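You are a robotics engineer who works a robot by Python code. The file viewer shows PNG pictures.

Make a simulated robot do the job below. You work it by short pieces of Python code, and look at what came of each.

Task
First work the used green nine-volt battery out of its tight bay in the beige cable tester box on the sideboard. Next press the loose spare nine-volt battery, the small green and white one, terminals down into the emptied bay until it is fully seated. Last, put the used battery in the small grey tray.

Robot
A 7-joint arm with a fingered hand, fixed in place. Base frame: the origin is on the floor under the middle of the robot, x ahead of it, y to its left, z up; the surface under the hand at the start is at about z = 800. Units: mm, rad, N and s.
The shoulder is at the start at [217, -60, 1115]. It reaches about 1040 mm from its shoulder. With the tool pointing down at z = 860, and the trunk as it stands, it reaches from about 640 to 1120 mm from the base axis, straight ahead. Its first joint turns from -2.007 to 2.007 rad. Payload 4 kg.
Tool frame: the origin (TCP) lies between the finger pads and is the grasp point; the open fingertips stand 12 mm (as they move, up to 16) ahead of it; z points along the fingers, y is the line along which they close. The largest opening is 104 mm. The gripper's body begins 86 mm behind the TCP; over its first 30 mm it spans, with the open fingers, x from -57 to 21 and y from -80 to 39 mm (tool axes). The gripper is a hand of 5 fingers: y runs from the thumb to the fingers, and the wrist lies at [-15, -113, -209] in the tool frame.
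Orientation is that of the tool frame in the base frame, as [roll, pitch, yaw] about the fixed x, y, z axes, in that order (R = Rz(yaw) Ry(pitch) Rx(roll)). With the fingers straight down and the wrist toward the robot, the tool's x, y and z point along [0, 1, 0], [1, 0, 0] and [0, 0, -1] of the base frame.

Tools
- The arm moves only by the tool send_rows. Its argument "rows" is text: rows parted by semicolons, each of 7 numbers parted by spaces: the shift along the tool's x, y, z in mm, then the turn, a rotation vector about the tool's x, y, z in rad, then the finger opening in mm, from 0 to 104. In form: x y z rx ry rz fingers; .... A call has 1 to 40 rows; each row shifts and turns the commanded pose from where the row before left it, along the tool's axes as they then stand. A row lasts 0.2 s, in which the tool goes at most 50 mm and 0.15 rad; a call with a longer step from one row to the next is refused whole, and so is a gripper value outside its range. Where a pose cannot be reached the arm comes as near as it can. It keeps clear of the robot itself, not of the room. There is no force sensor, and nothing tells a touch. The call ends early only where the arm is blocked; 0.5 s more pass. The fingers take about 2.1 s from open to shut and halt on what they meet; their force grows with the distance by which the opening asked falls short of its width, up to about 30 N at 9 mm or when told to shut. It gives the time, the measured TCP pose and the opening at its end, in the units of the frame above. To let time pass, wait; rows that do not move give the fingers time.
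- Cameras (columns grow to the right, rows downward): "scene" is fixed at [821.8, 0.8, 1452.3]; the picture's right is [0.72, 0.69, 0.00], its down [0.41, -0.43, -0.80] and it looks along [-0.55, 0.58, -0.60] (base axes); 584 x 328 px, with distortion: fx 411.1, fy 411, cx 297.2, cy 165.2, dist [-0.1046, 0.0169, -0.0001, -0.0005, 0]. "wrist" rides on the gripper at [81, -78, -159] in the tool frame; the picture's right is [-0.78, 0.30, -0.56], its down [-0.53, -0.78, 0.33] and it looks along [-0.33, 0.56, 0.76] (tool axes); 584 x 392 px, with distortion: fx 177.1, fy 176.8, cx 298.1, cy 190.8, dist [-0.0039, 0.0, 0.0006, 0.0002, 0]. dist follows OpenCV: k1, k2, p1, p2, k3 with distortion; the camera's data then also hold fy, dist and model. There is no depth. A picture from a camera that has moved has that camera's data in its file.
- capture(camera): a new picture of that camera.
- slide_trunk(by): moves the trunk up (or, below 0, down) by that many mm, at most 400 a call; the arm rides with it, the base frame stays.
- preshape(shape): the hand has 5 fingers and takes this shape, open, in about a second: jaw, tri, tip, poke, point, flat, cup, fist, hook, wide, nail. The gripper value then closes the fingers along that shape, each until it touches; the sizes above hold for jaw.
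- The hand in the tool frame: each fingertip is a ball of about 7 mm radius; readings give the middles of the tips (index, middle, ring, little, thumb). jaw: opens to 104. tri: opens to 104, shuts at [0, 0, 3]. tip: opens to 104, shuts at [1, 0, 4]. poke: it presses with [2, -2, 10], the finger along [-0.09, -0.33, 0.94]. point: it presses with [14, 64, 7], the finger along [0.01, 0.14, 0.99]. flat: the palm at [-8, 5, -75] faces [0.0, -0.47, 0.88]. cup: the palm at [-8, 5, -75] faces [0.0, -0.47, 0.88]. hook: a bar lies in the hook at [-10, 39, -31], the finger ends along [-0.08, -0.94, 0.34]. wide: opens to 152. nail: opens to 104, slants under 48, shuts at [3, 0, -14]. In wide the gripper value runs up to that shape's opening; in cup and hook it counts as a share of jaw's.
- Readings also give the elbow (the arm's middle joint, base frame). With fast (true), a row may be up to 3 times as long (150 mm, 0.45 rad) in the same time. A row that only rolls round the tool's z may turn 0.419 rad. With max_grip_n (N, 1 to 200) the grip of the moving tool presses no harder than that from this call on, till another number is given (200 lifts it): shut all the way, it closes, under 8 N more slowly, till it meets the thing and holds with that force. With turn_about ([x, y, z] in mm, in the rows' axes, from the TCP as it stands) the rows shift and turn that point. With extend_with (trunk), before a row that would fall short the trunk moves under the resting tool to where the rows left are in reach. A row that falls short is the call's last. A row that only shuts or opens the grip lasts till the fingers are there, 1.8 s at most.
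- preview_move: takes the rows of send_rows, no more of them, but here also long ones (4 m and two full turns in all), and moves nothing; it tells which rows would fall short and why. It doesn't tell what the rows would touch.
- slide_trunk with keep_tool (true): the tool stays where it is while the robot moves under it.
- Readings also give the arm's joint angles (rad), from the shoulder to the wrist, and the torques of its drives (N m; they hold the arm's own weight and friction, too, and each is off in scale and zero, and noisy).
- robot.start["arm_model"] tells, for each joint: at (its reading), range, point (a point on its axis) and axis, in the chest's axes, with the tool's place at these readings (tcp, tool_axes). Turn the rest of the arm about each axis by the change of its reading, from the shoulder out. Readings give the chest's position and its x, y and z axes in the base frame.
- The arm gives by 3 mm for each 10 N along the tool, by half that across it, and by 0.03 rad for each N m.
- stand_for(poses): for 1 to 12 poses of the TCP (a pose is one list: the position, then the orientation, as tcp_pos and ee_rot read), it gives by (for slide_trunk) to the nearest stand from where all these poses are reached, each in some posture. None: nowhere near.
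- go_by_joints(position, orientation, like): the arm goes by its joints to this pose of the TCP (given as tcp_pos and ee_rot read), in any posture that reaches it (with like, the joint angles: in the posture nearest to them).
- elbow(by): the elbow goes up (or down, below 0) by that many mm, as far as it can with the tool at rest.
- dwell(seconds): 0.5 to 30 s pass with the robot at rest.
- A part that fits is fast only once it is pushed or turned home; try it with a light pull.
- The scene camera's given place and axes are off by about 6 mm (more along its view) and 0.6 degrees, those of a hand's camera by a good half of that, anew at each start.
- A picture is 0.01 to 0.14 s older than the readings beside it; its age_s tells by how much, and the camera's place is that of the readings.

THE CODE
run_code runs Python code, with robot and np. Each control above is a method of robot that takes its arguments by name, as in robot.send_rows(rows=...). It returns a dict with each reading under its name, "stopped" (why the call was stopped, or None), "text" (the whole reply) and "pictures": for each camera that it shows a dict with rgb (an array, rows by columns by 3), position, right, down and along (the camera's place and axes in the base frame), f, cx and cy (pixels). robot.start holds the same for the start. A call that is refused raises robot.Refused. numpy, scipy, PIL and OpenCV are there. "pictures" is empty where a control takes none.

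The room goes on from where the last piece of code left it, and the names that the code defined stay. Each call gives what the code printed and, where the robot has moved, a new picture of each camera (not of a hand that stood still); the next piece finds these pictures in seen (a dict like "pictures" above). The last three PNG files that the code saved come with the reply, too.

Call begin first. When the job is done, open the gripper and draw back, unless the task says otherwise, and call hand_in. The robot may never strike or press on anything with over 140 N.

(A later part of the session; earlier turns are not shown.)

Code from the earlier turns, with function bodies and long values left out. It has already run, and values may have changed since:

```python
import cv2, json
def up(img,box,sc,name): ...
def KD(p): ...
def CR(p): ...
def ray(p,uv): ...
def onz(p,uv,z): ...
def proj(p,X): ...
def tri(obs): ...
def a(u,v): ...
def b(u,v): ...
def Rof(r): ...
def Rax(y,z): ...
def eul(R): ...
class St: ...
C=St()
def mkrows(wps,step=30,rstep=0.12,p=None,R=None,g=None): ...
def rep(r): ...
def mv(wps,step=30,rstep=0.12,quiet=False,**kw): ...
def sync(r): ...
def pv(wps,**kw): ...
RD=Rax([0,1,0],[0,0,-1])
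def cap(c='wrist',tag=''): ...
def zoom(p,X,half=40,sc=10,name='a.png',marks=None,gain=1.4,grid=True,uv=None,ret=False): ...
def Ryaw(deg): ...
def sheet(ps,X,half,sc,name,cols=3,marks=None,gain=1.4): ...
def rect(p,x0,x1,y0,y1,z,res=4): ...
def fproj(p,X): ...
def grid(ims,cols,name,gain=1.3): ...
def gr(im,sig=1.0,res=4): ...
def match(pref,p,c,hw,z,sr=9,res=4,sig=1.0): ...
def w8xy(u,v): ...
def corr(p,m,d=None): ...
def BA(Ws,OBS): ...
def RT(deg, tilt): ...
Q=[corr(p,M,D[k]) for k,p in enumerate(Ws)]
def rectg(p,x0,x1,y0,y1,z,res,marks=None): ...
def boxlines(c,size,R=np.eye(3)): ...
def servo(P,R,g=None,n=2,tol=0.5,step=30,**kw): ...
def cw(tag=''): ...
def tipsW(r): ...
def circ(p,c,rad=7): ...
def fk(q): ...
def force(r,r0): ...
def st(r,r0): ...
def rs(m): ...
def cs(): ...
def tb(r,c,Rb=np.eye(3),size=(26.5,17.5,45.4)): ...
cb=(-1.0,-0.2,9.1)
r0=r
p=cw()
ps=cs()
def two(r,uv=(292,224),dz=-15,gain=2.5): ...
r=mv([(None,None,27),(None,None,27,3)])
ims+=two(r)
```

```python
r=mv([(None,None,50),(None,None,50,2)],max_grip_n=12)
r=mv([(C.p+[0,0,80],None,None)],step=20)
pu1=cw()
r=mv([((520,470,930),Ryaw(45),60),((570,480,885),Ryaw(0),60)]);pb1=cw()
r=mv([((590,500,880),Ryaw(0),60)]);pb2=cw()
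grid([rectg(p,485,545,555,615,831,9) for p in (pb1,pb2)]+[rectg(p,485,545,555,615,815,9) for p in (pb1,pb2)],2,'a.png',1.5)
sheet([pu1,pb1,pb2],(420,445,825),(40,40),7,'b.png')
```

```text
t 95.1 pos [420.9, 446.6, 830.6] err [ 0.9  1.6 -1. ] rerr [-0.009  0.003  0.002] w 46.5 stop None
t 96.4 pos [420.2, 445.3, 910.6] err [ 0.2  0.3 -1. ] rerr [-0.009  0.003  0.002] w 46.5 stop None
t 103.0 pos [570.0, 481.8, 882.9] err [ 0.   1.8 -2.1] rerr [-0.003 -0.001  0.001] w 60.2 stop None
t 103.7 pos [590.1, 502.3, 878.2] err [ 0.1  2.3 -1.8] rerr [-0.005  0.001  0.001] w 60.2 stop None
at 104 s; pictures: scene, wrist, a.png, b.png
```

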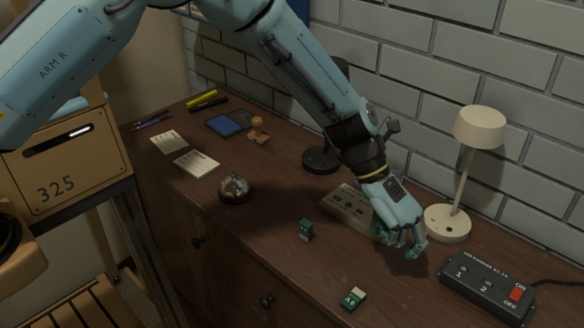

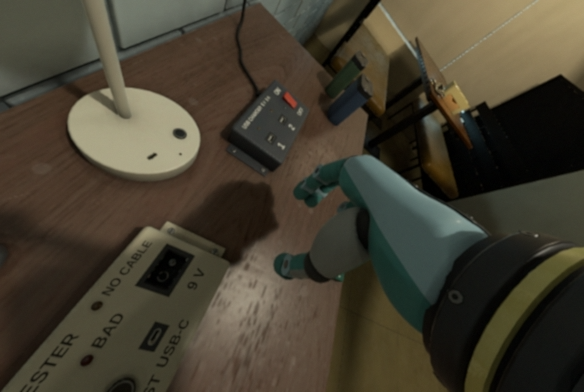

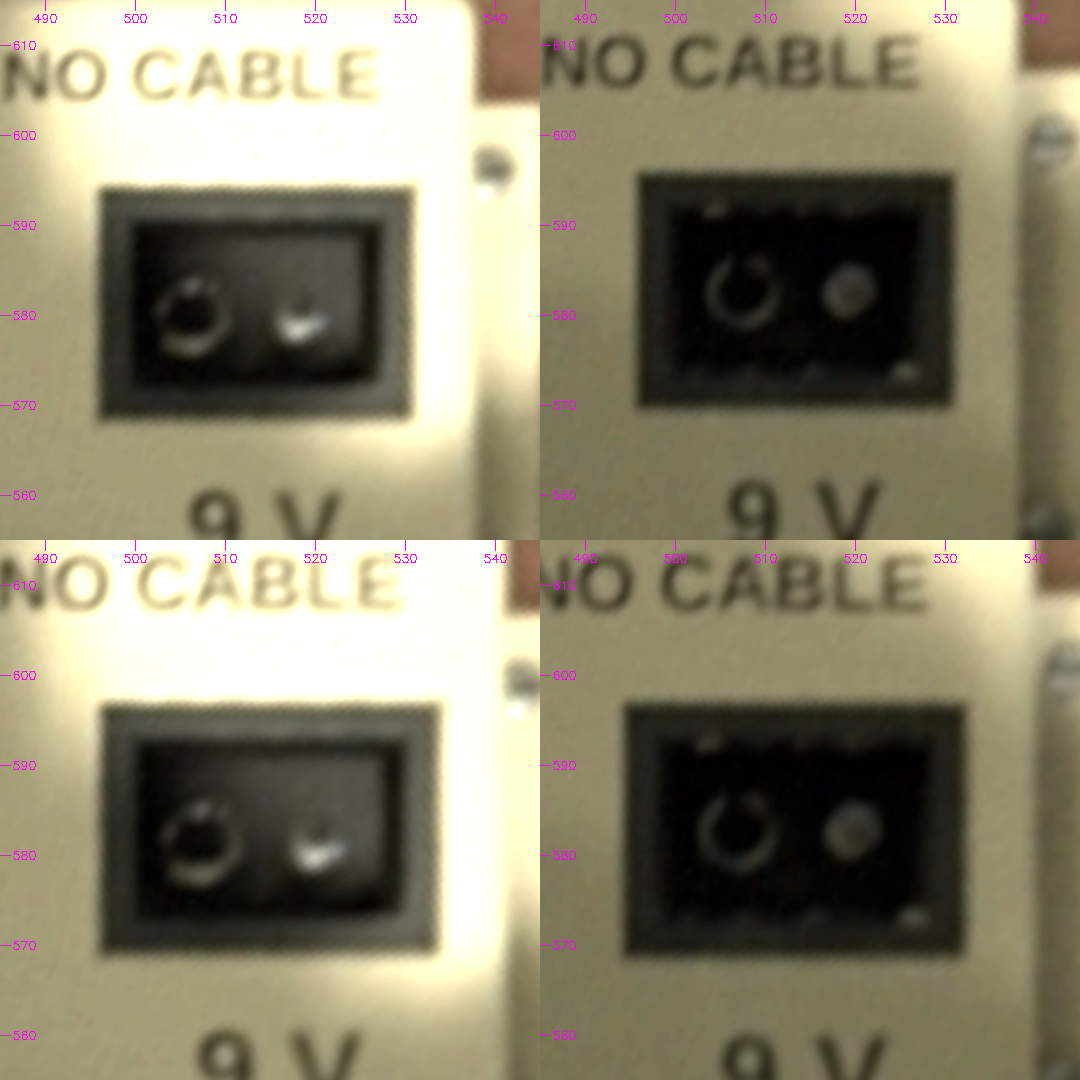

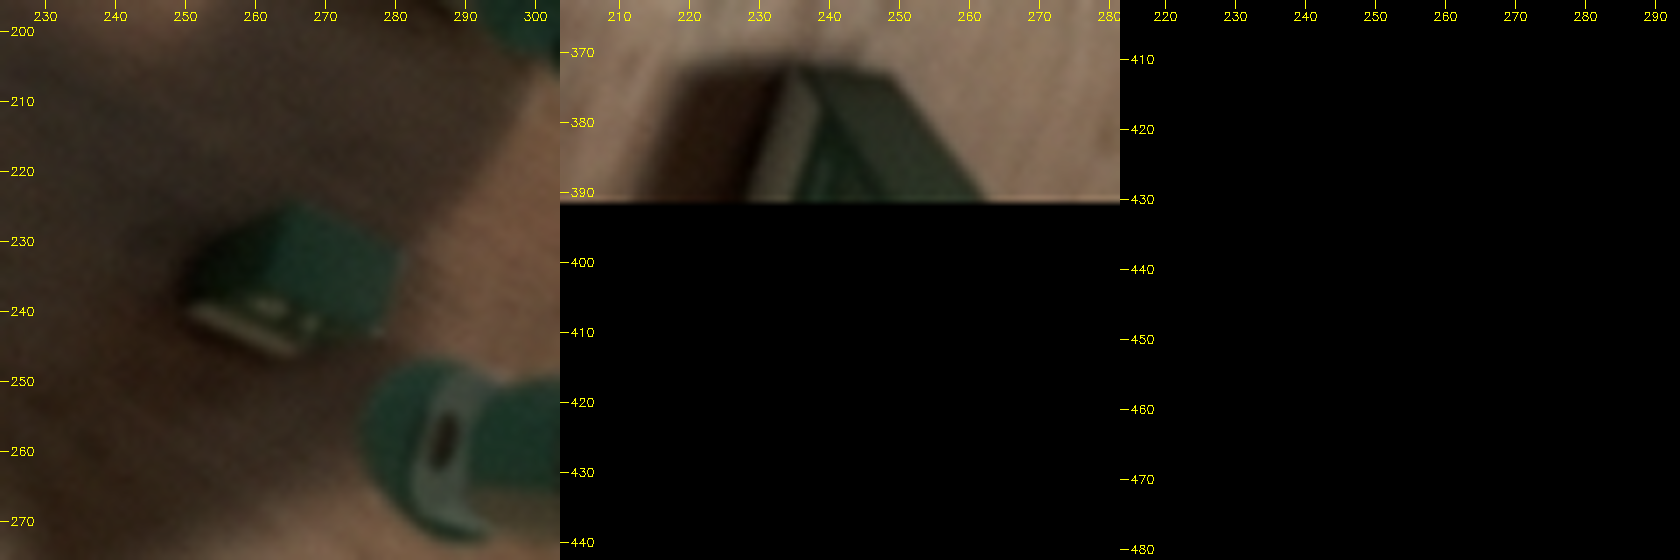

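```python
wp=[((620,420,900),RT(0,-20),None),((660,335,880),RT(0,-45),None),((660,335,850),None,None)]
pv(wp)
r=mv(wp,step=20);print(r['joint angles'],r['elbow'])
pt1=cw();zoom(pt1,(590.5,408,810),40,12,'a.png',gain=2.2)
```

```text
every row is in reach
fingertips at the last pose, as now bent (base frame): [[697.0, 340.0, 841.0], [697.0, 328.0, 853.0], [653.0, 358.0, 907.0], [652.0, 355.0, 919.0], [622.0, 334.0, 848.0]]
t 106.6 pos [661.2, 336.0, 848.3] err [ 1.2  1.  -1.7] rerr [-0.006  0.003 -0.   ] w 60.2 stop None
[-1.068, 1.035, -0.077, 1.52, 2.136, -1.143, -1.688] [403.2, 276.5, 1298.8]
a.png origin 139 220 scale 12
at 107 s; pictures: scene, wrist, a.png
```

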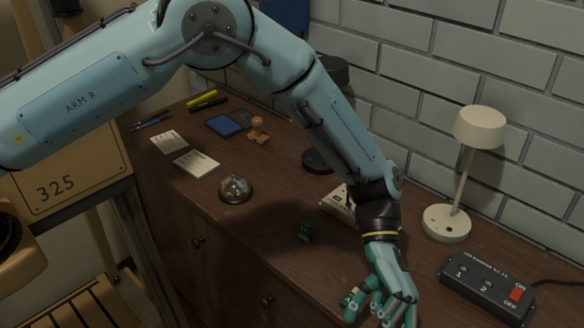

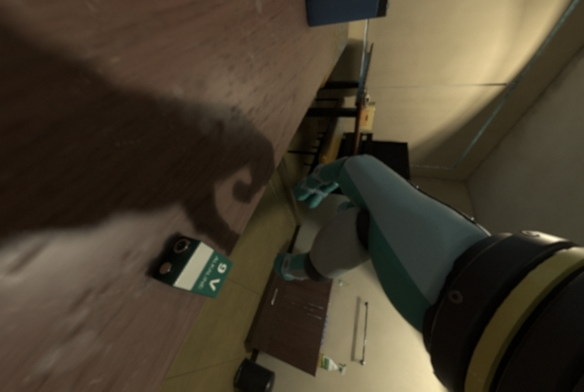

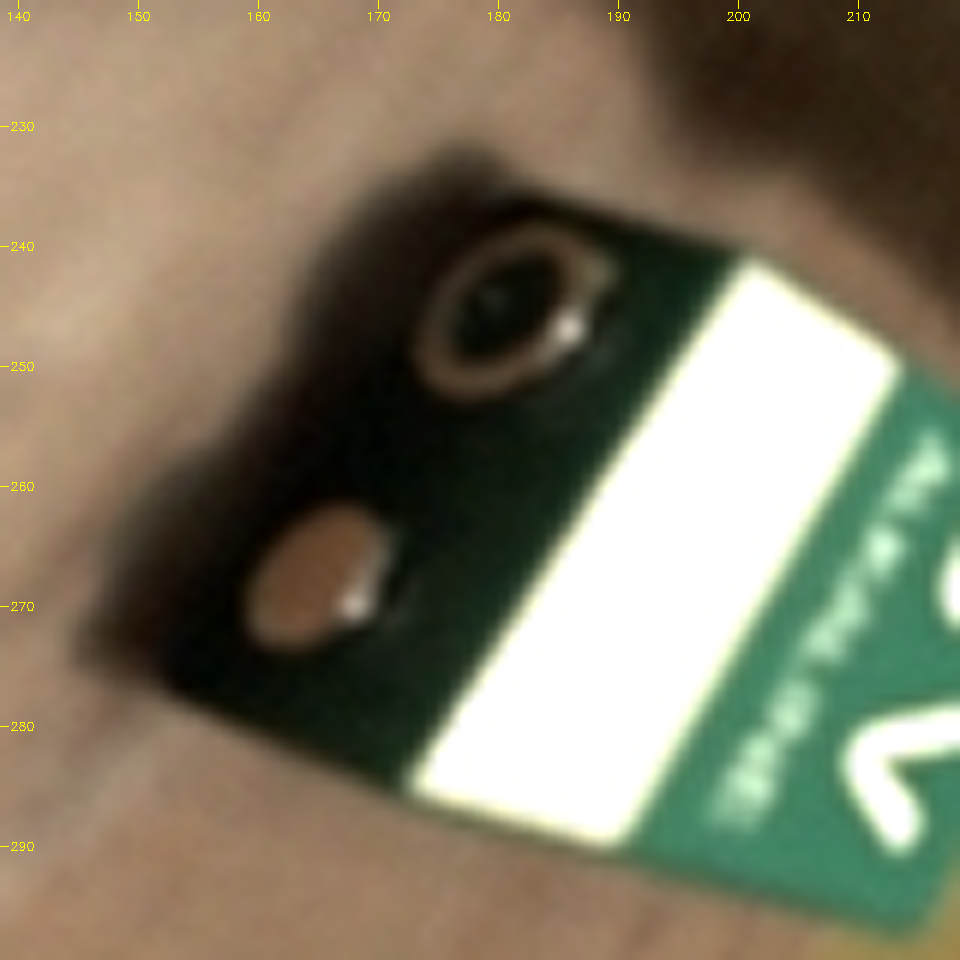

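```python
def rc(c,w,h): return [[(c[0]-w/2,c[1]-h/2),(c[0]+w/2,c[1]-h/2),(c[0]+w/2,c[1]+h/2),(c[0]-w/2,c[1]+h/2),(c[0]-w/2,c[1]-h/2)]]
grid([rectg(p,565,615,345,425,817.6,8,marks=rc((590.7,387),26.5,45.4)) for p in (pt1,Q[3],Q[4],Q[6])],4,'a.png',1)
zoom(pt1,(590.5,395,810),55,9,'b.png',gain=1.8,marks=boxlines((590.7,387,808.8),(26.5,45.4,17.5)))
```

```text
b.png origin 138 211 scale 9
at 107 s; pictures: a.png, b.png
```

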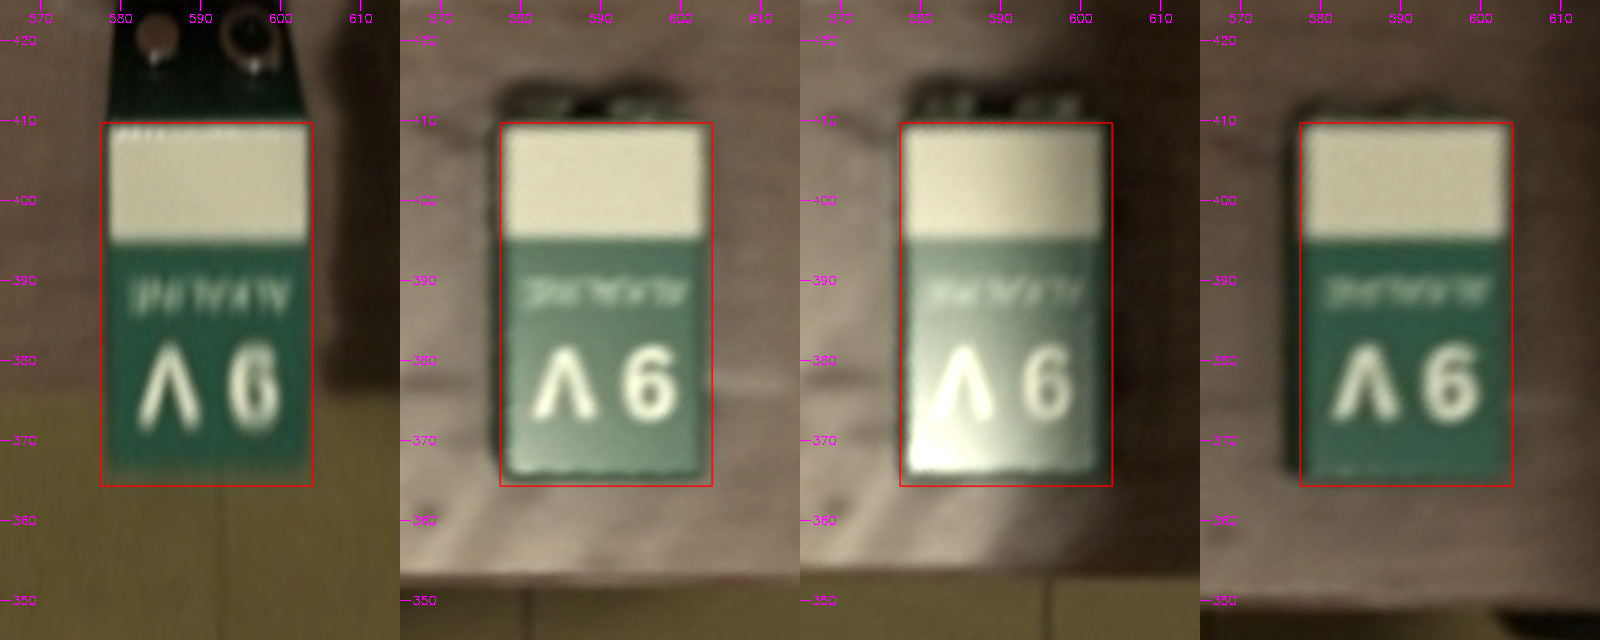

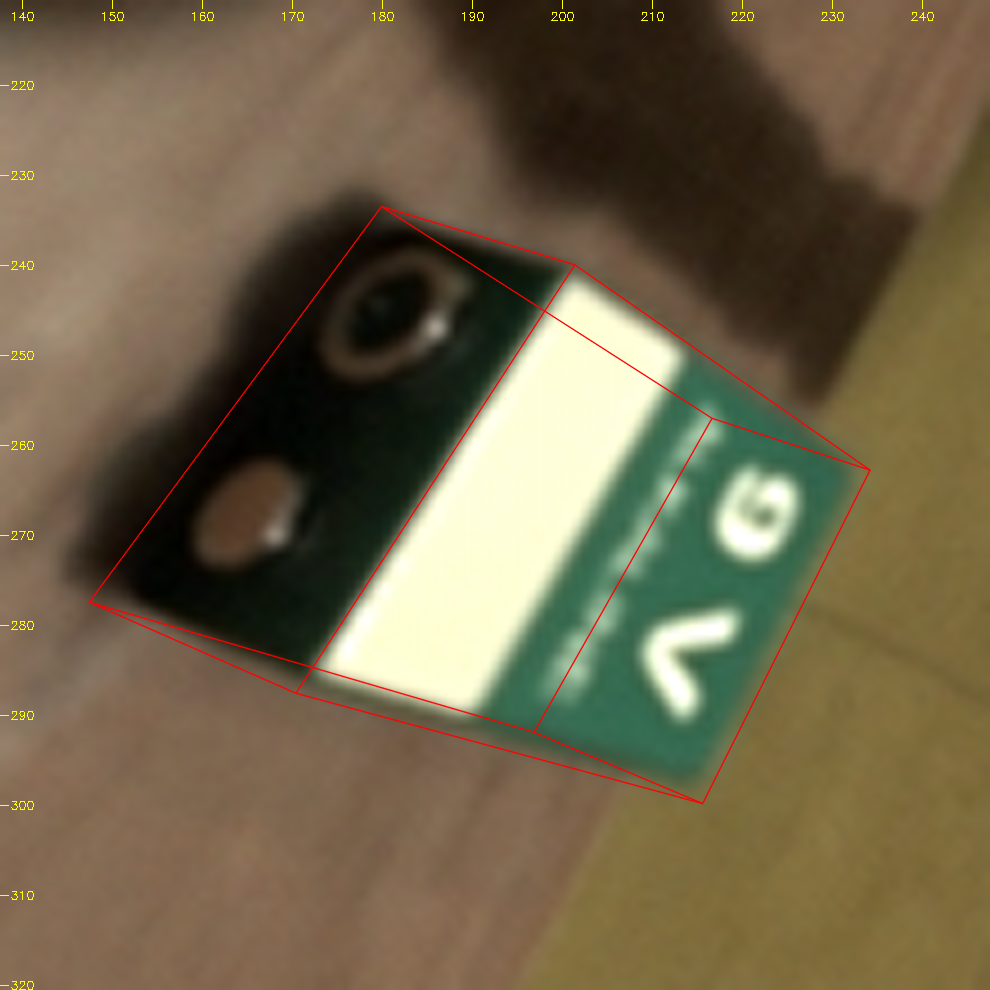

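```python
wp=[((660,335,900),None,None),((560,430,960),RT(0,0),None),((480,470,970),RT(90,30),None),((400,470,970),RT(180,50),None),((370,470,950),RT(180,80),None),((370,470,900),None,None)]
pv(wp)
print(np.array([370,470,900])+RT(180,80)@[81,-78,-159],np.array([370,470,900])+RT(180,80)@[-15,-113,-209])
```

```text
every row is in reach
fingertips at the last pose, as now bent (base frame): [[333.0, 473.0, 890.0], [333.0, 476.0, 907.0], [377.0, 420.0, 934.0], [378.0, 416.0, 946.0], [408.0, 474.0, 899.0]]
[448.    299.35  847.841] [483.    266.78  951.065]
at 107 s; pictures: scene, wrist
```

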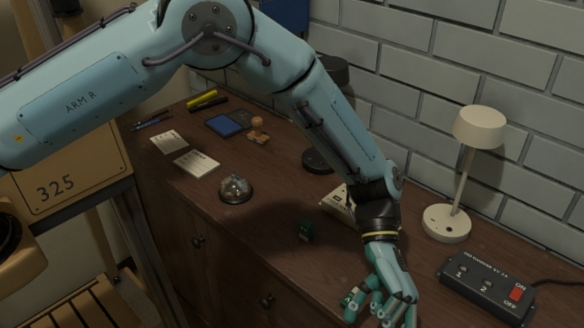

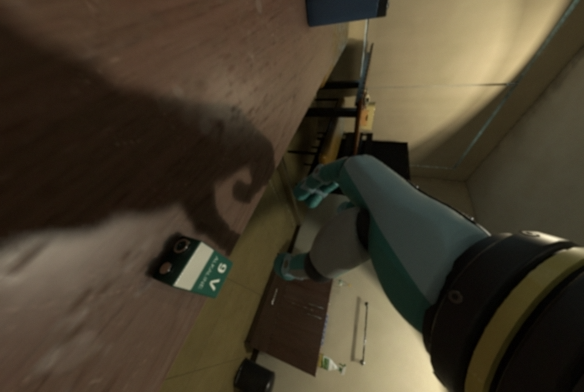

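```python
r=mv(wp[:3],step=25);print(r['joint angles'],r['elbow'])
r=mv(wp[3:5],step=25);print(r['joint angles'],r['elbow'])
r=mv(wp[5:],step=15);print(r['joint angles'],r['elbow'])
pu2=cw()
def recty(p,x0,x1,z0,z1,y,res):
    xs=x0+np.arange(int((x1-x0)*res))/res;zz=z1-np.arange(int((z1-z0)*res))/res
    X,Z=np.meshgrid(xs,zz);uv=fproj(p,np.stack([X.ravel(),np.full(X.size,y),Z.ravel()],1)).astype(np.float32).reshape(X.shape+(2,))
    return cv2.remap(p['rgb'],uv[...,0],uv[...,1],cv2.INTER_CUBIC)
grid([recty(pu2,395,445,790,860,438,12)],1,'a.png',2.5)
```

```text
t 111.6 pos [479.7, 472.2, 968.8] err [-0.3  2.2 -1.2] rerr [-0.004  0.002 -0.003] w 60.2 stop None
[-0.538, 0.646, 0.396, 2.217, -0.777, -0.773, 0.054] [455.0, 98.6, 1431.3]
t 116.0 pos [372.2, 471.8, 951.2] err [2.2 1.8 1.2] rerr [-0.002 -0.004  0.002] w 60.2 stop None
[-0.506, 0.894, 0.443, 2.197, -1.466, -1.077, -1.407] [515.7, 127.0, 1351.6]
t 117.3 pos [371.3, 472.2, 900.2] err [1.3 2.2 0.2] rerr [-0.002 -0.004  0.003] w 60.2 stop None
[-0.532, 1.016, 0.401, 2.15, -1.47, -1.087, -1.489] [535.1, 146.8, 1309.6]
at 117 s; pictures: scene, wrist, a.png
```

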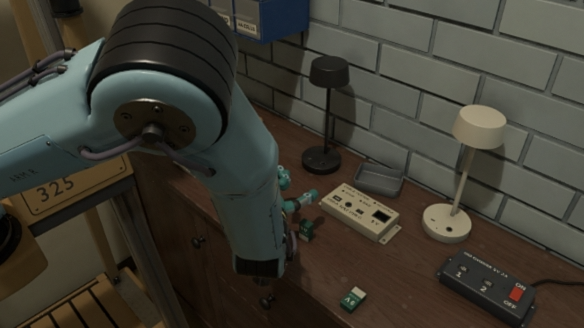

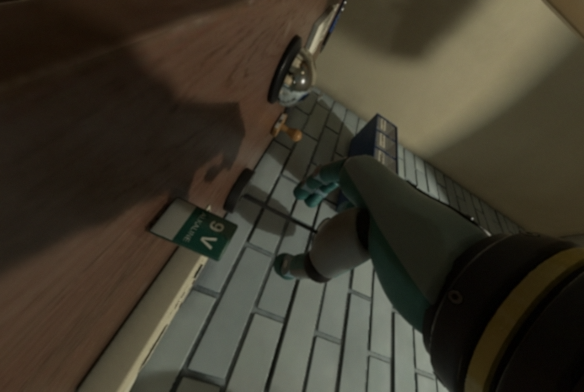

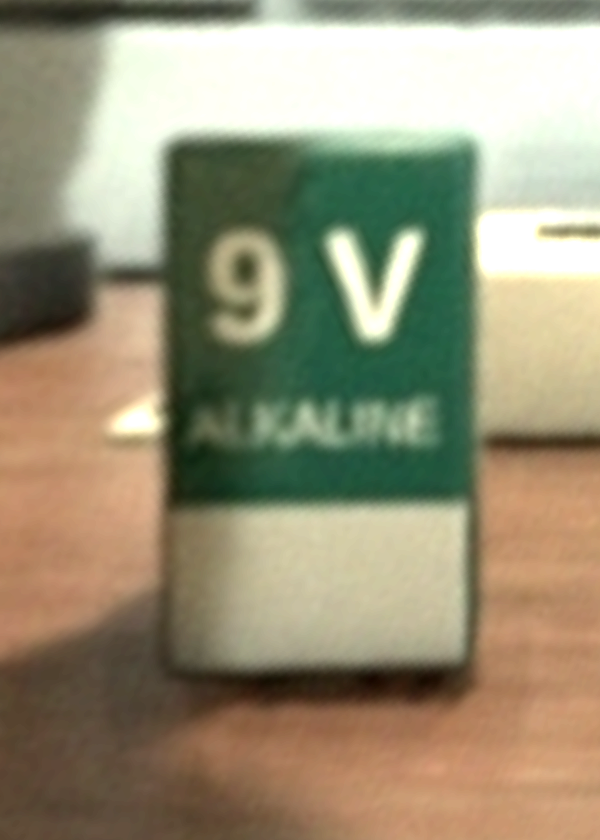

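```python
r=mv([((365,475,900),RT(180,86),None)],step=15)
ps_=[cw() for i in range(6)]
im=np.mean([recty(p,400,442,792,815,442,24).astype(float) for p in ps_],0)
grid([im],1,'a.png',3.5)
r=mv([((370,470,960),RT(180,80),None)],step=20)
```

```text
t 117.9 pos [367.0, 477.1, 900.6] err [2.  2.1 0.6] rerr [-0.005  0.001 -0.001] w 60.2 stop None
t 119.2 pos [369.5, 472.6, 960.0] err [-0.5  2.6  0. ] rerr [-0.005  0.005  0.004] w 60.2 stop None
at 119 s; pictures: scene, wrist, a.png
```

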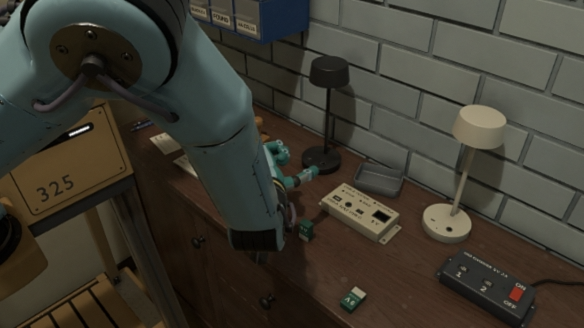

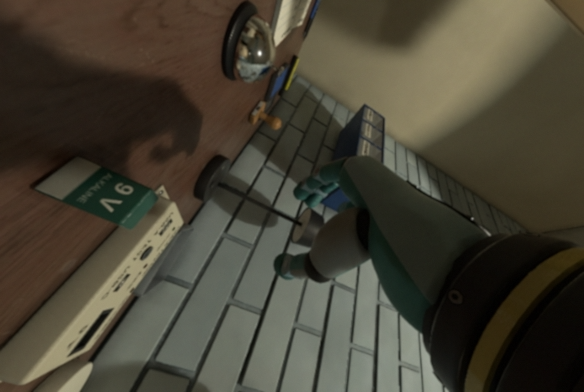

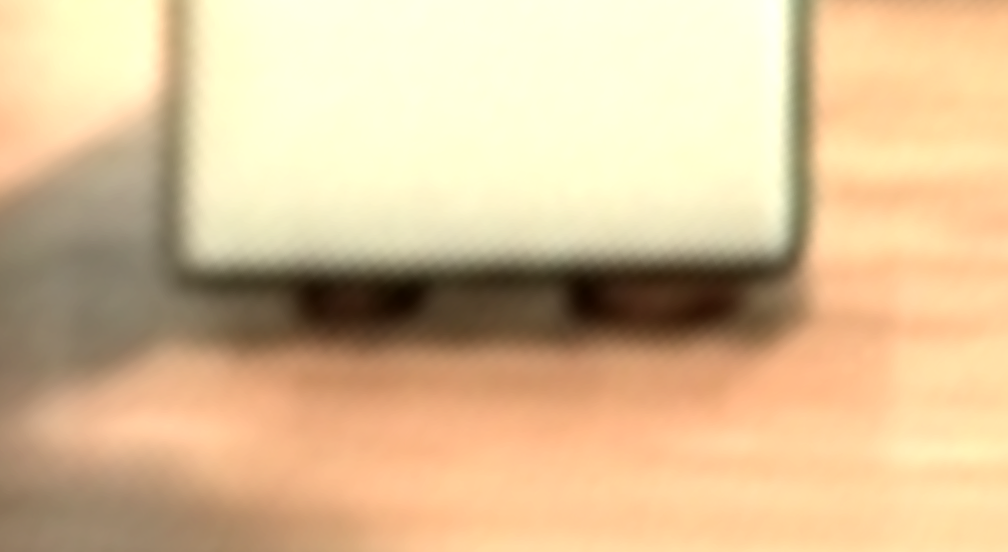

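```python
wp=[((420,470,980),RT(180,45),None),((500,460,980),RT(90,30),None),((580,400,940),RT(0,40),None)]
r=mv(wp,step=25);print(r['joint angles'],r['elbow'])
r=robot.preshape(shape='tip');C.g=104
r=mv([(None,None,46)],max_grip_n=30)
RP=RT(0,40);SP=np.array([590.7,387.6,808.6])
r=servo((590.7,377.7,845),RP,46,step=20);print(r['joint angles'],r['elbow'],r['fingertips'])
def four(r,marks,uv=(292,224),X=None,gain=2,hw=40,name='a.png'):
    p=cw();ps=cs();X=np.array(r['tcp_pos']) if X is None else X
    tm=lambda q:[circ(q,t) for t in tipsW(r)[[0,4]]]
    sc=560//(2*hw)
    ims=[zoom(p,None,hw,sc,None,uv=uv,gain=gain,ret=True,marks=m) for m in (None,marks+tm(p))]+[zoom(ps,X,28,10,None,gain=gain,ret=True,marks=m) for m in (None,marks+tm(ps))]
    grid(ims,2,name,1);return p,ps
_=four(r,boxlines(SP,(26,44.5,17.2)),uv=(292,240),X=SP+[0,0,20])
```

```text
t 126.6 pos [579.6, 402.8, 940.3] err [-0.4  2.8  0.3] rerr [ 0.002  0.001 -0.003] w 60.2 stop None
[-0.578, 0.621, 0.38, 2.3, 0.422, -0.735, 0.565] [442.1, 106.5, 1438.6]
t 129.7 pos [579.9, 402.5, 940.5] err [-0.1  2.5  0.5] rerr [-0.    -0.001  0.   ] w 44.8 stop None
t 132.6 pos [590.3, 376.9, 844.1] err [-0.4 -0.8 -0.9] rerr [-0.    -0.001  0.   ] w 44.8 stop None
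[-0.527, 0.874, 0.351, 2.286, 0.25, -0.944, 0.618] [511.5, 126.0, 1358.7] [[0.3, 30.2, 2.8], [-9.3, -2.9, -47.3], [-25.1, -6.5, -56.9], [-36.1, -7.2, -61.0], [0.4, -30.6, 3.3]]
at 133 s; pictures: scene, wrist, a.png
```

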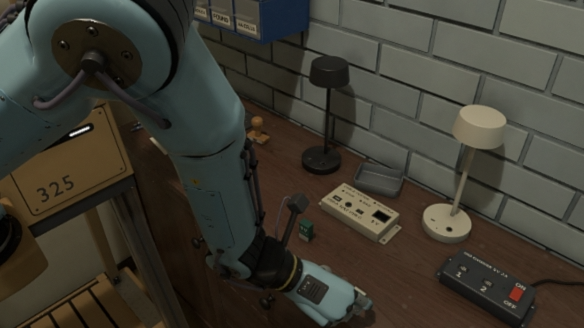

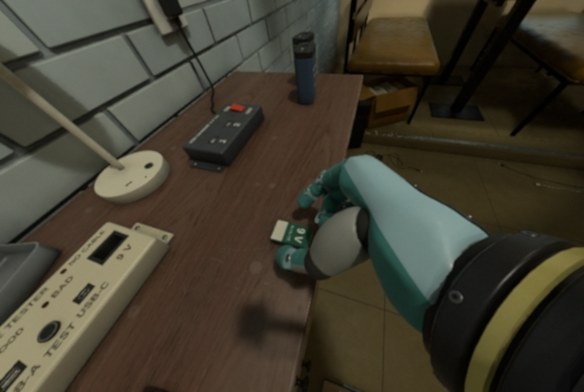

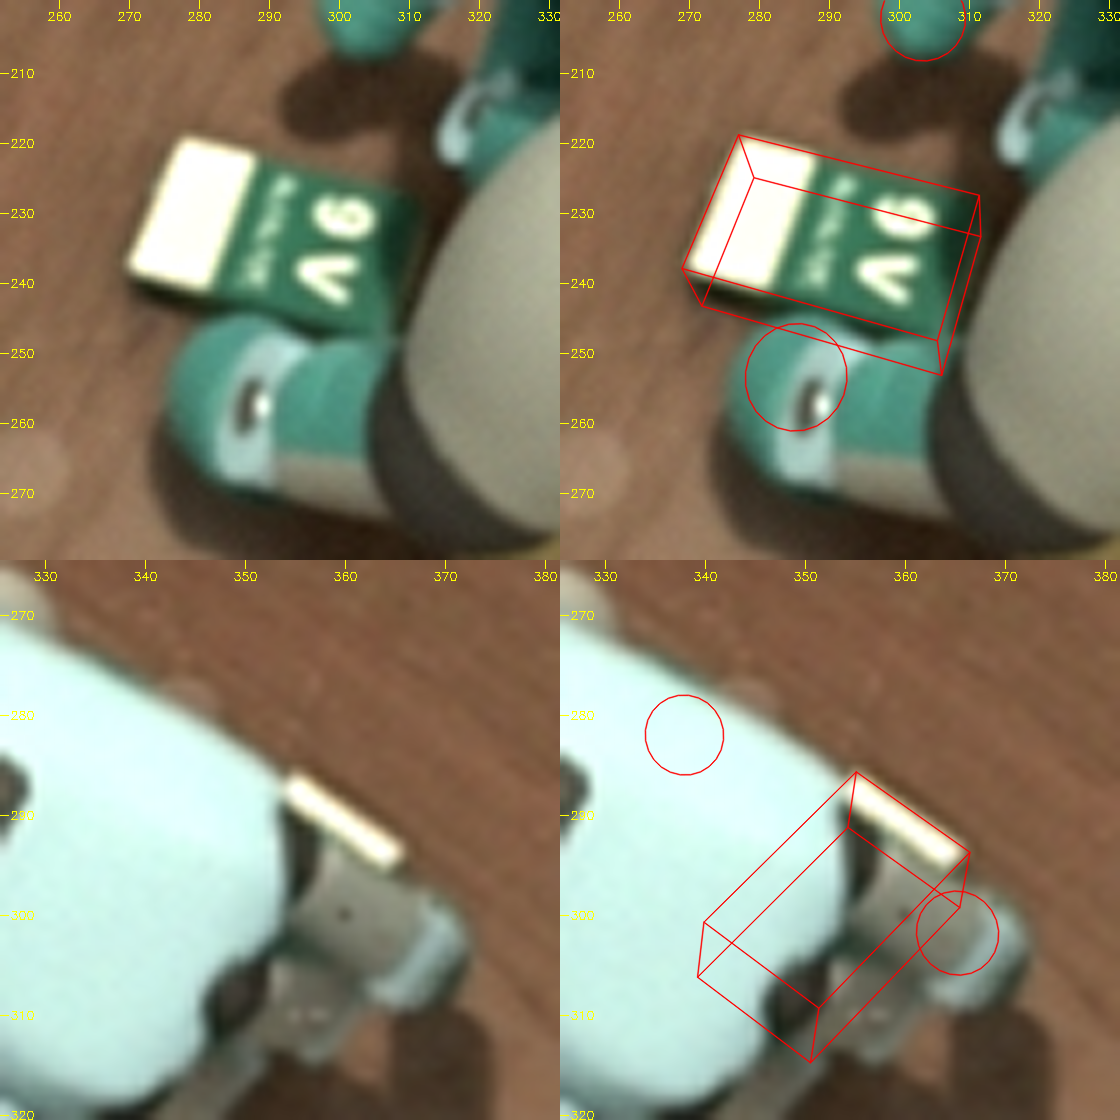

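```python
r=mv([((590.7,378.2,826),None,None)],step=8);r0=r
for z in (821,818,815.5,813.5):
    r=mv([((590.7,378.2,z),None,None)]);print('   ',force(r,r0),tipsW(r)[[0,4]].round(1).tolist())
    if r['tcp_pos'][2]-C.p[2]>1.8: break
_=four(r,boxlines(SP,(26,44.5,17.2)),uv=(296,226),X=SP+[0,0,20])
```

```text
t 133.6 pos [589.9, 378.3, 826.8] err [-0.8  0.1  0.8] rerr [ 0.003 -0.     0.001] w 44.8 stop None
t 134.1 pos [589.1, 377.1, 820.0] err [-1.6 -1.1 -1. ] rerr [0.001 0.002 0.001] w 44.8 stop None
    [ 1.5  1.  -0.9] [[619.3, 379.2, 818.0], [558.5, 379.5, 817.8]]
t 134.6 pos [589.7, 377.0, 815.5] err [-1.  -1.2 -2.5] rerr [0.001 0.002 0.001] w 44.8 stop None
    [ 1.   0.6 -0.5] [[619.9, 379.1, 813.5], [559.1, 379.4, 813.3]]
t 135.1 pos [589.8, 376.4, 815.3] err [-0.9 -1.8 -0.2] rerr [0.001 0.002 0.001] w 44.8 stop None
    [ 1.   0.8 -0.1] [[620.0, 378.5, 813.3], [559.2, 378.8, 813.1]]
t 135.6 pos [589.8, 376.9, 812.3] err [-0.9 -1.3 -1.2] rerr [0.001 0.002 0.001] w 44.8 stop None
    [ 0.9  1.  -0.3] [[620.0, 379.0, 810.3], [559.2, 379.3, 810.1]]
at 136 s; pictures: scene, wrist, a.png
```

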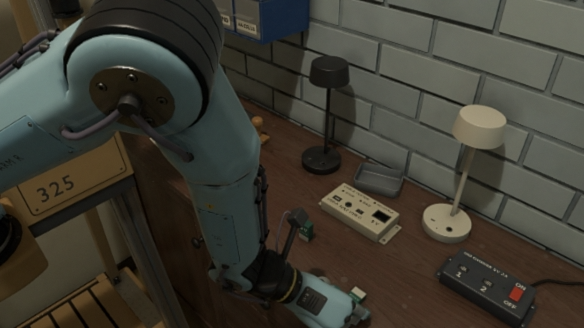

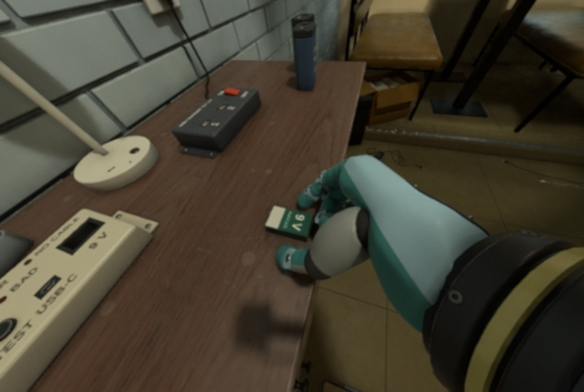

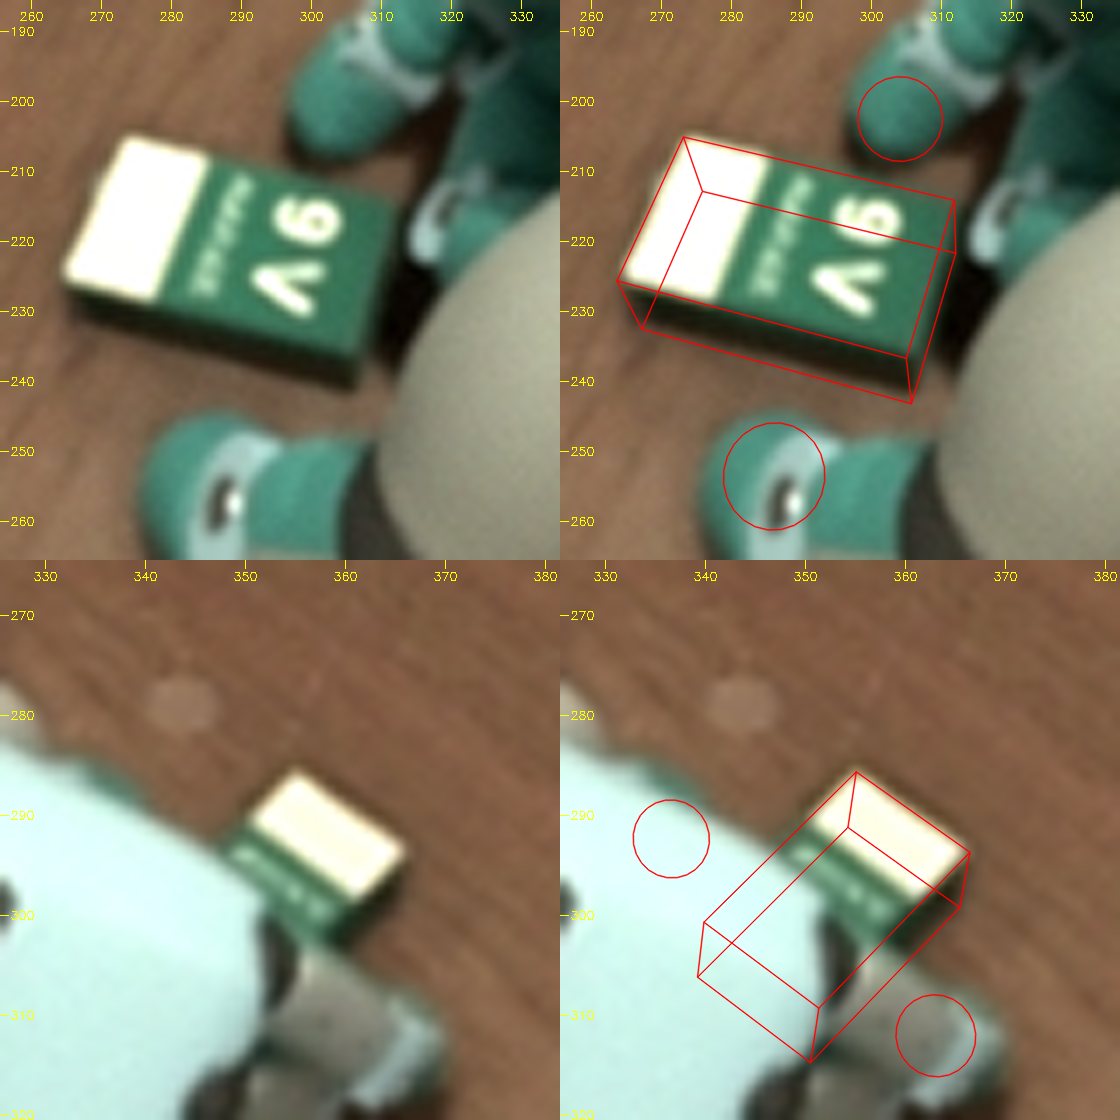

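```python
r=mv([(C.p+[1.0,1.5,-0.7],None,None,2)]);print(force(r,r0))
r=mv([(None,None,32)])
r=mv([(None,None,0),(None,None,0,3)],max_grip_n=5);print(tipsW(r)[[0,4]],force(r,r0))
r=mv([(None,None,0,3)],max_grip_n=12);print(tipsW(r)[[0,4]],force(r,r0));rpick=r
ppick,_=four(r,boxlines(SP,(26,44.5,17.2)),uv=(296,226),X=SP+[0,0,20])
```

```text
t 136.1 pos [589.9, 377.6, 811.2] err [-1.8 -2.1 -1.6] rerr [ 0.001  0.002 -0.001] w 45.2 stop None
[ 0.9  0.  -0.7]
t 136.9 pos [590.8, 379.3, 810.9] err [-0.9 -0.4 -1.9] rerr [-0.     0.002 -0.001] w 33.1 stop None
t 137.9 pos [590.9, 379.3, 811.4] err [-0.8 -0.4 -1.4] rerr [-0.     0.002 -0.001] w 25.3 stop None
[[609.296 382.107 807.992]
 [571.4   381.94  809.719]] [ 0.6  1.2 -0.8]
t 139.0 pos [590.7, 377.1, 811.8] err [-1.  -2.6 -1. ] rerr [0.002 0.001 0.001] w 21.4 stop None
[[608.092 380.032 808.478]
 [571.795 379.428 810.273]] [ 1.2  0.7 -0.5]
at 139 s; pictures: scene, wrist, a.png
```

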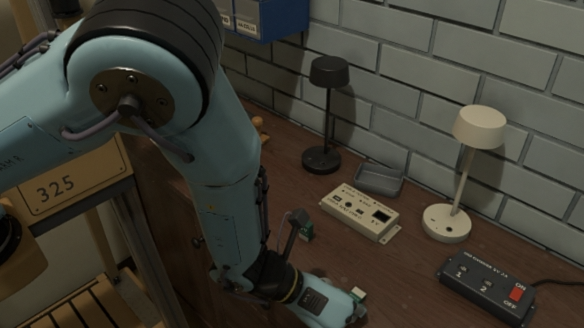

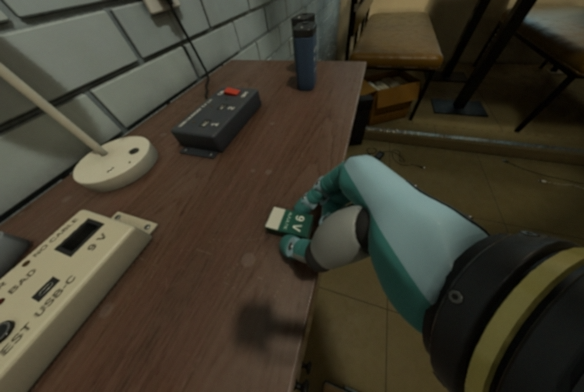

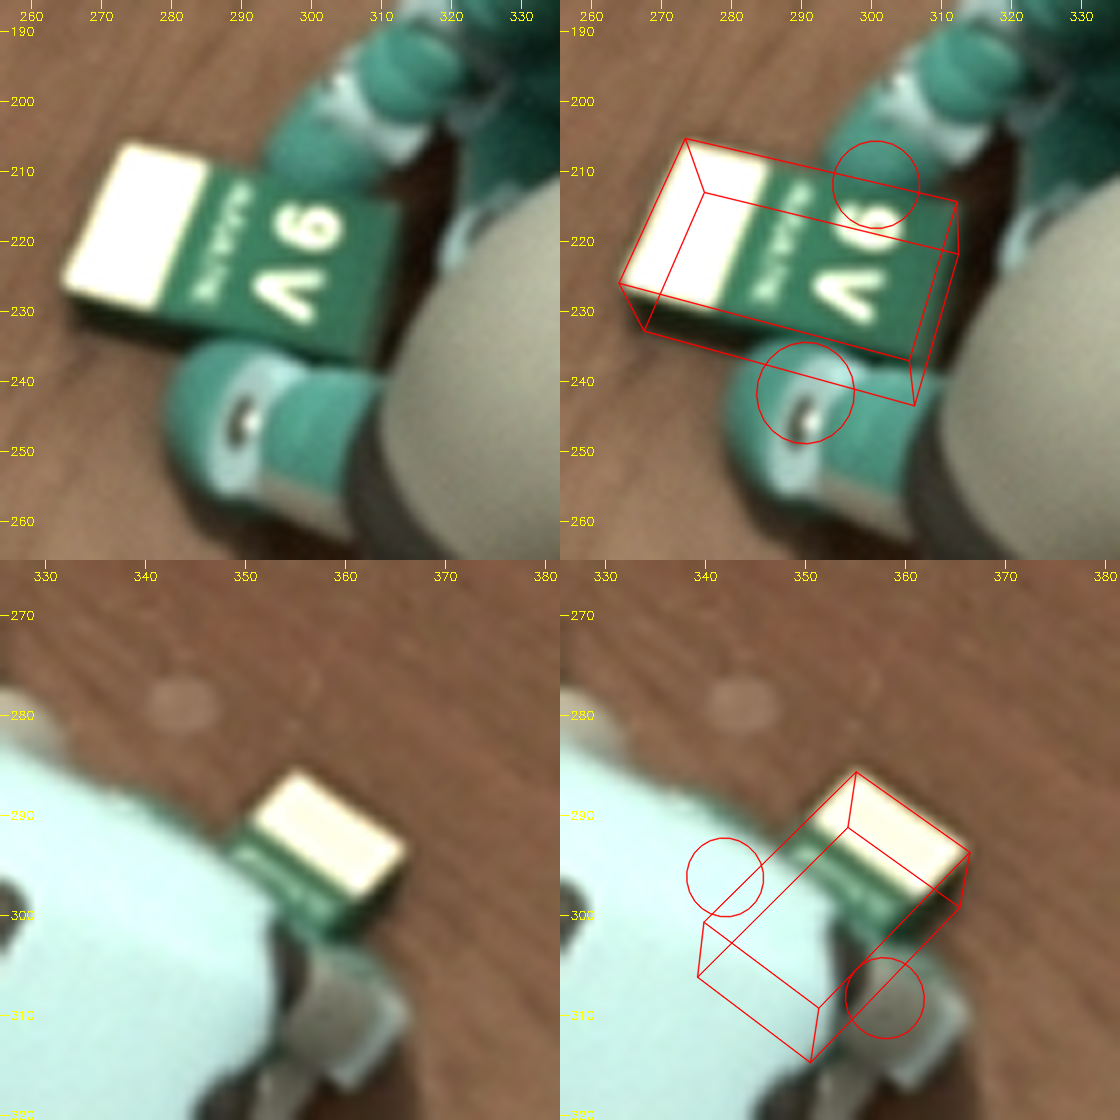

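```python
Rk=Rof(rpick);cbs=Rk.T@(SP+[-0.5,0,0]-np.array(rpick['tcp_pos']));Rbs=Rk.T
def sb(r): return tb(r,cbs,Rbs,(26,44.5,17.2))
r=mv([(C.p+[0,0,8],None,None,2),(C.p+[10,30,25],None,None,4)])
pl,_=four(r,sb(r),uv=(296,226))
```

```text
t 140.8 pos [599.4, 410.0, 836.6] err [-2.3  0.3 -1.2] rerr [-0.     0.003  0.001] w 22.0 stop None
at 141 s; pictures: scene, wrist, a.png
```

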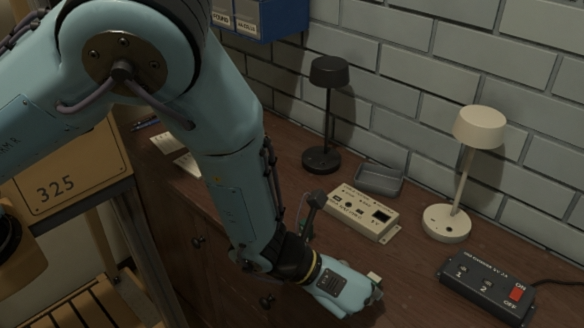

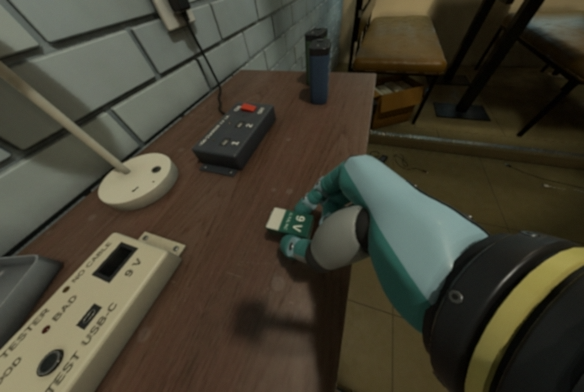

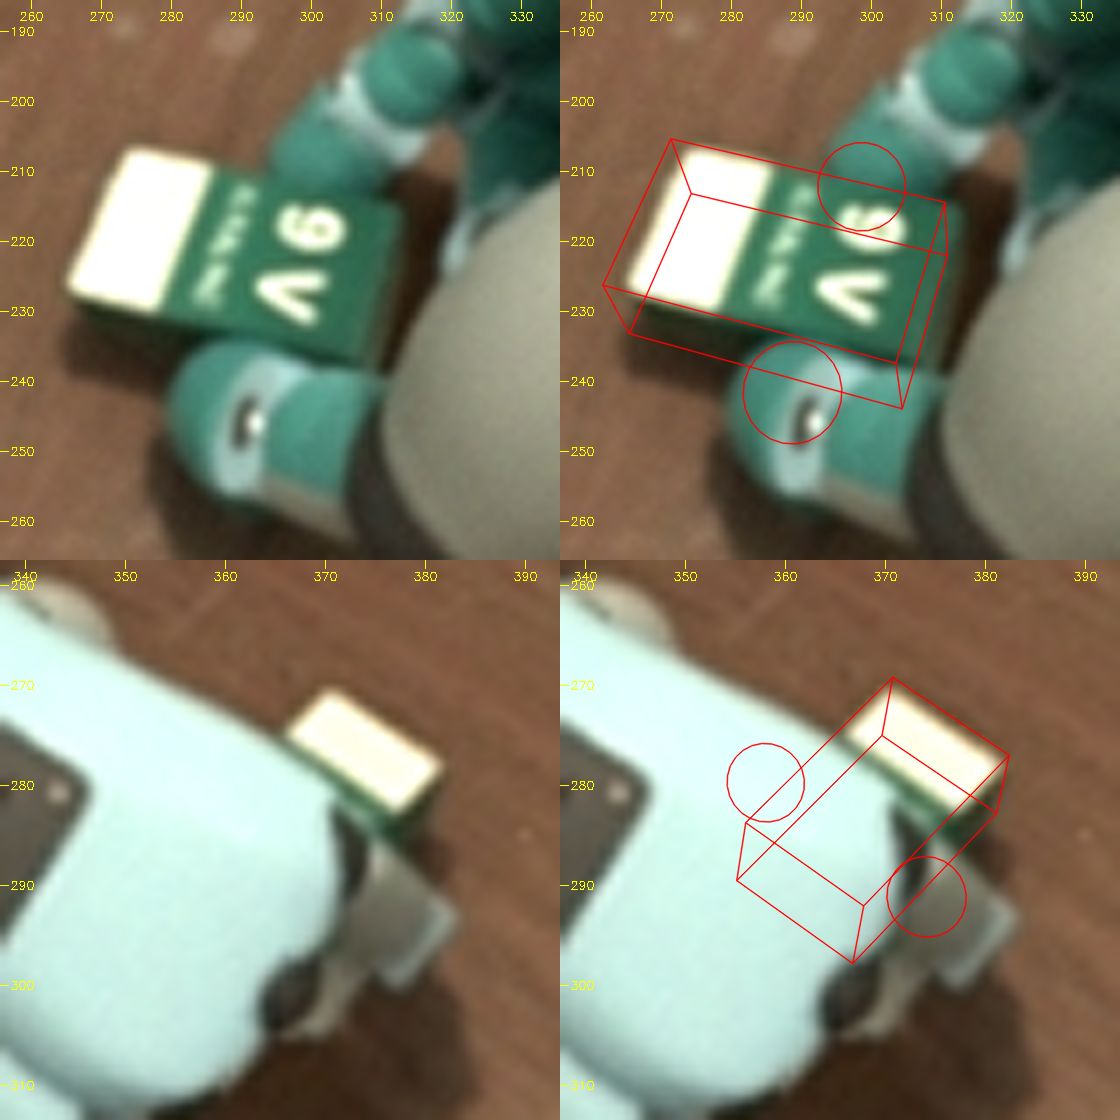

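```python
RS=RT(0,-50)
wp=[((620,420,880),RT(0,40),None),((650,420,890),RT(0,-5),None),((650,420,880),RS,None)]
r=mv(wp,step=15,rstep=0.09);print(r['joint angles'],r['elbow'])
pr,_=four(r,sb(r),uv=(296,226),X=np.array(r['tcp_pos'])+[0,0,-10],gain=2.2)
grid([zoom(p,None,(32,24),12,None,uv=(290,224),gain=g,ret=True) for p,g in ((ppick,1.3),(pr,2.2))],2,'b.png',1)
```

```text
t 145.7 pos [648.8, 419.2, 878.1] err [-1.2 -0.8 -1.9] rerr [-0.001 -0.002 -0.004] w 21.6 stop None
[-1.107, 1.147, -0.007, 1.175, 2.183, -1.422, -1.88] [401.2, 302.0, 1255.1]
at 146 s; pictures: scene, wrist, a.png, b.png
```

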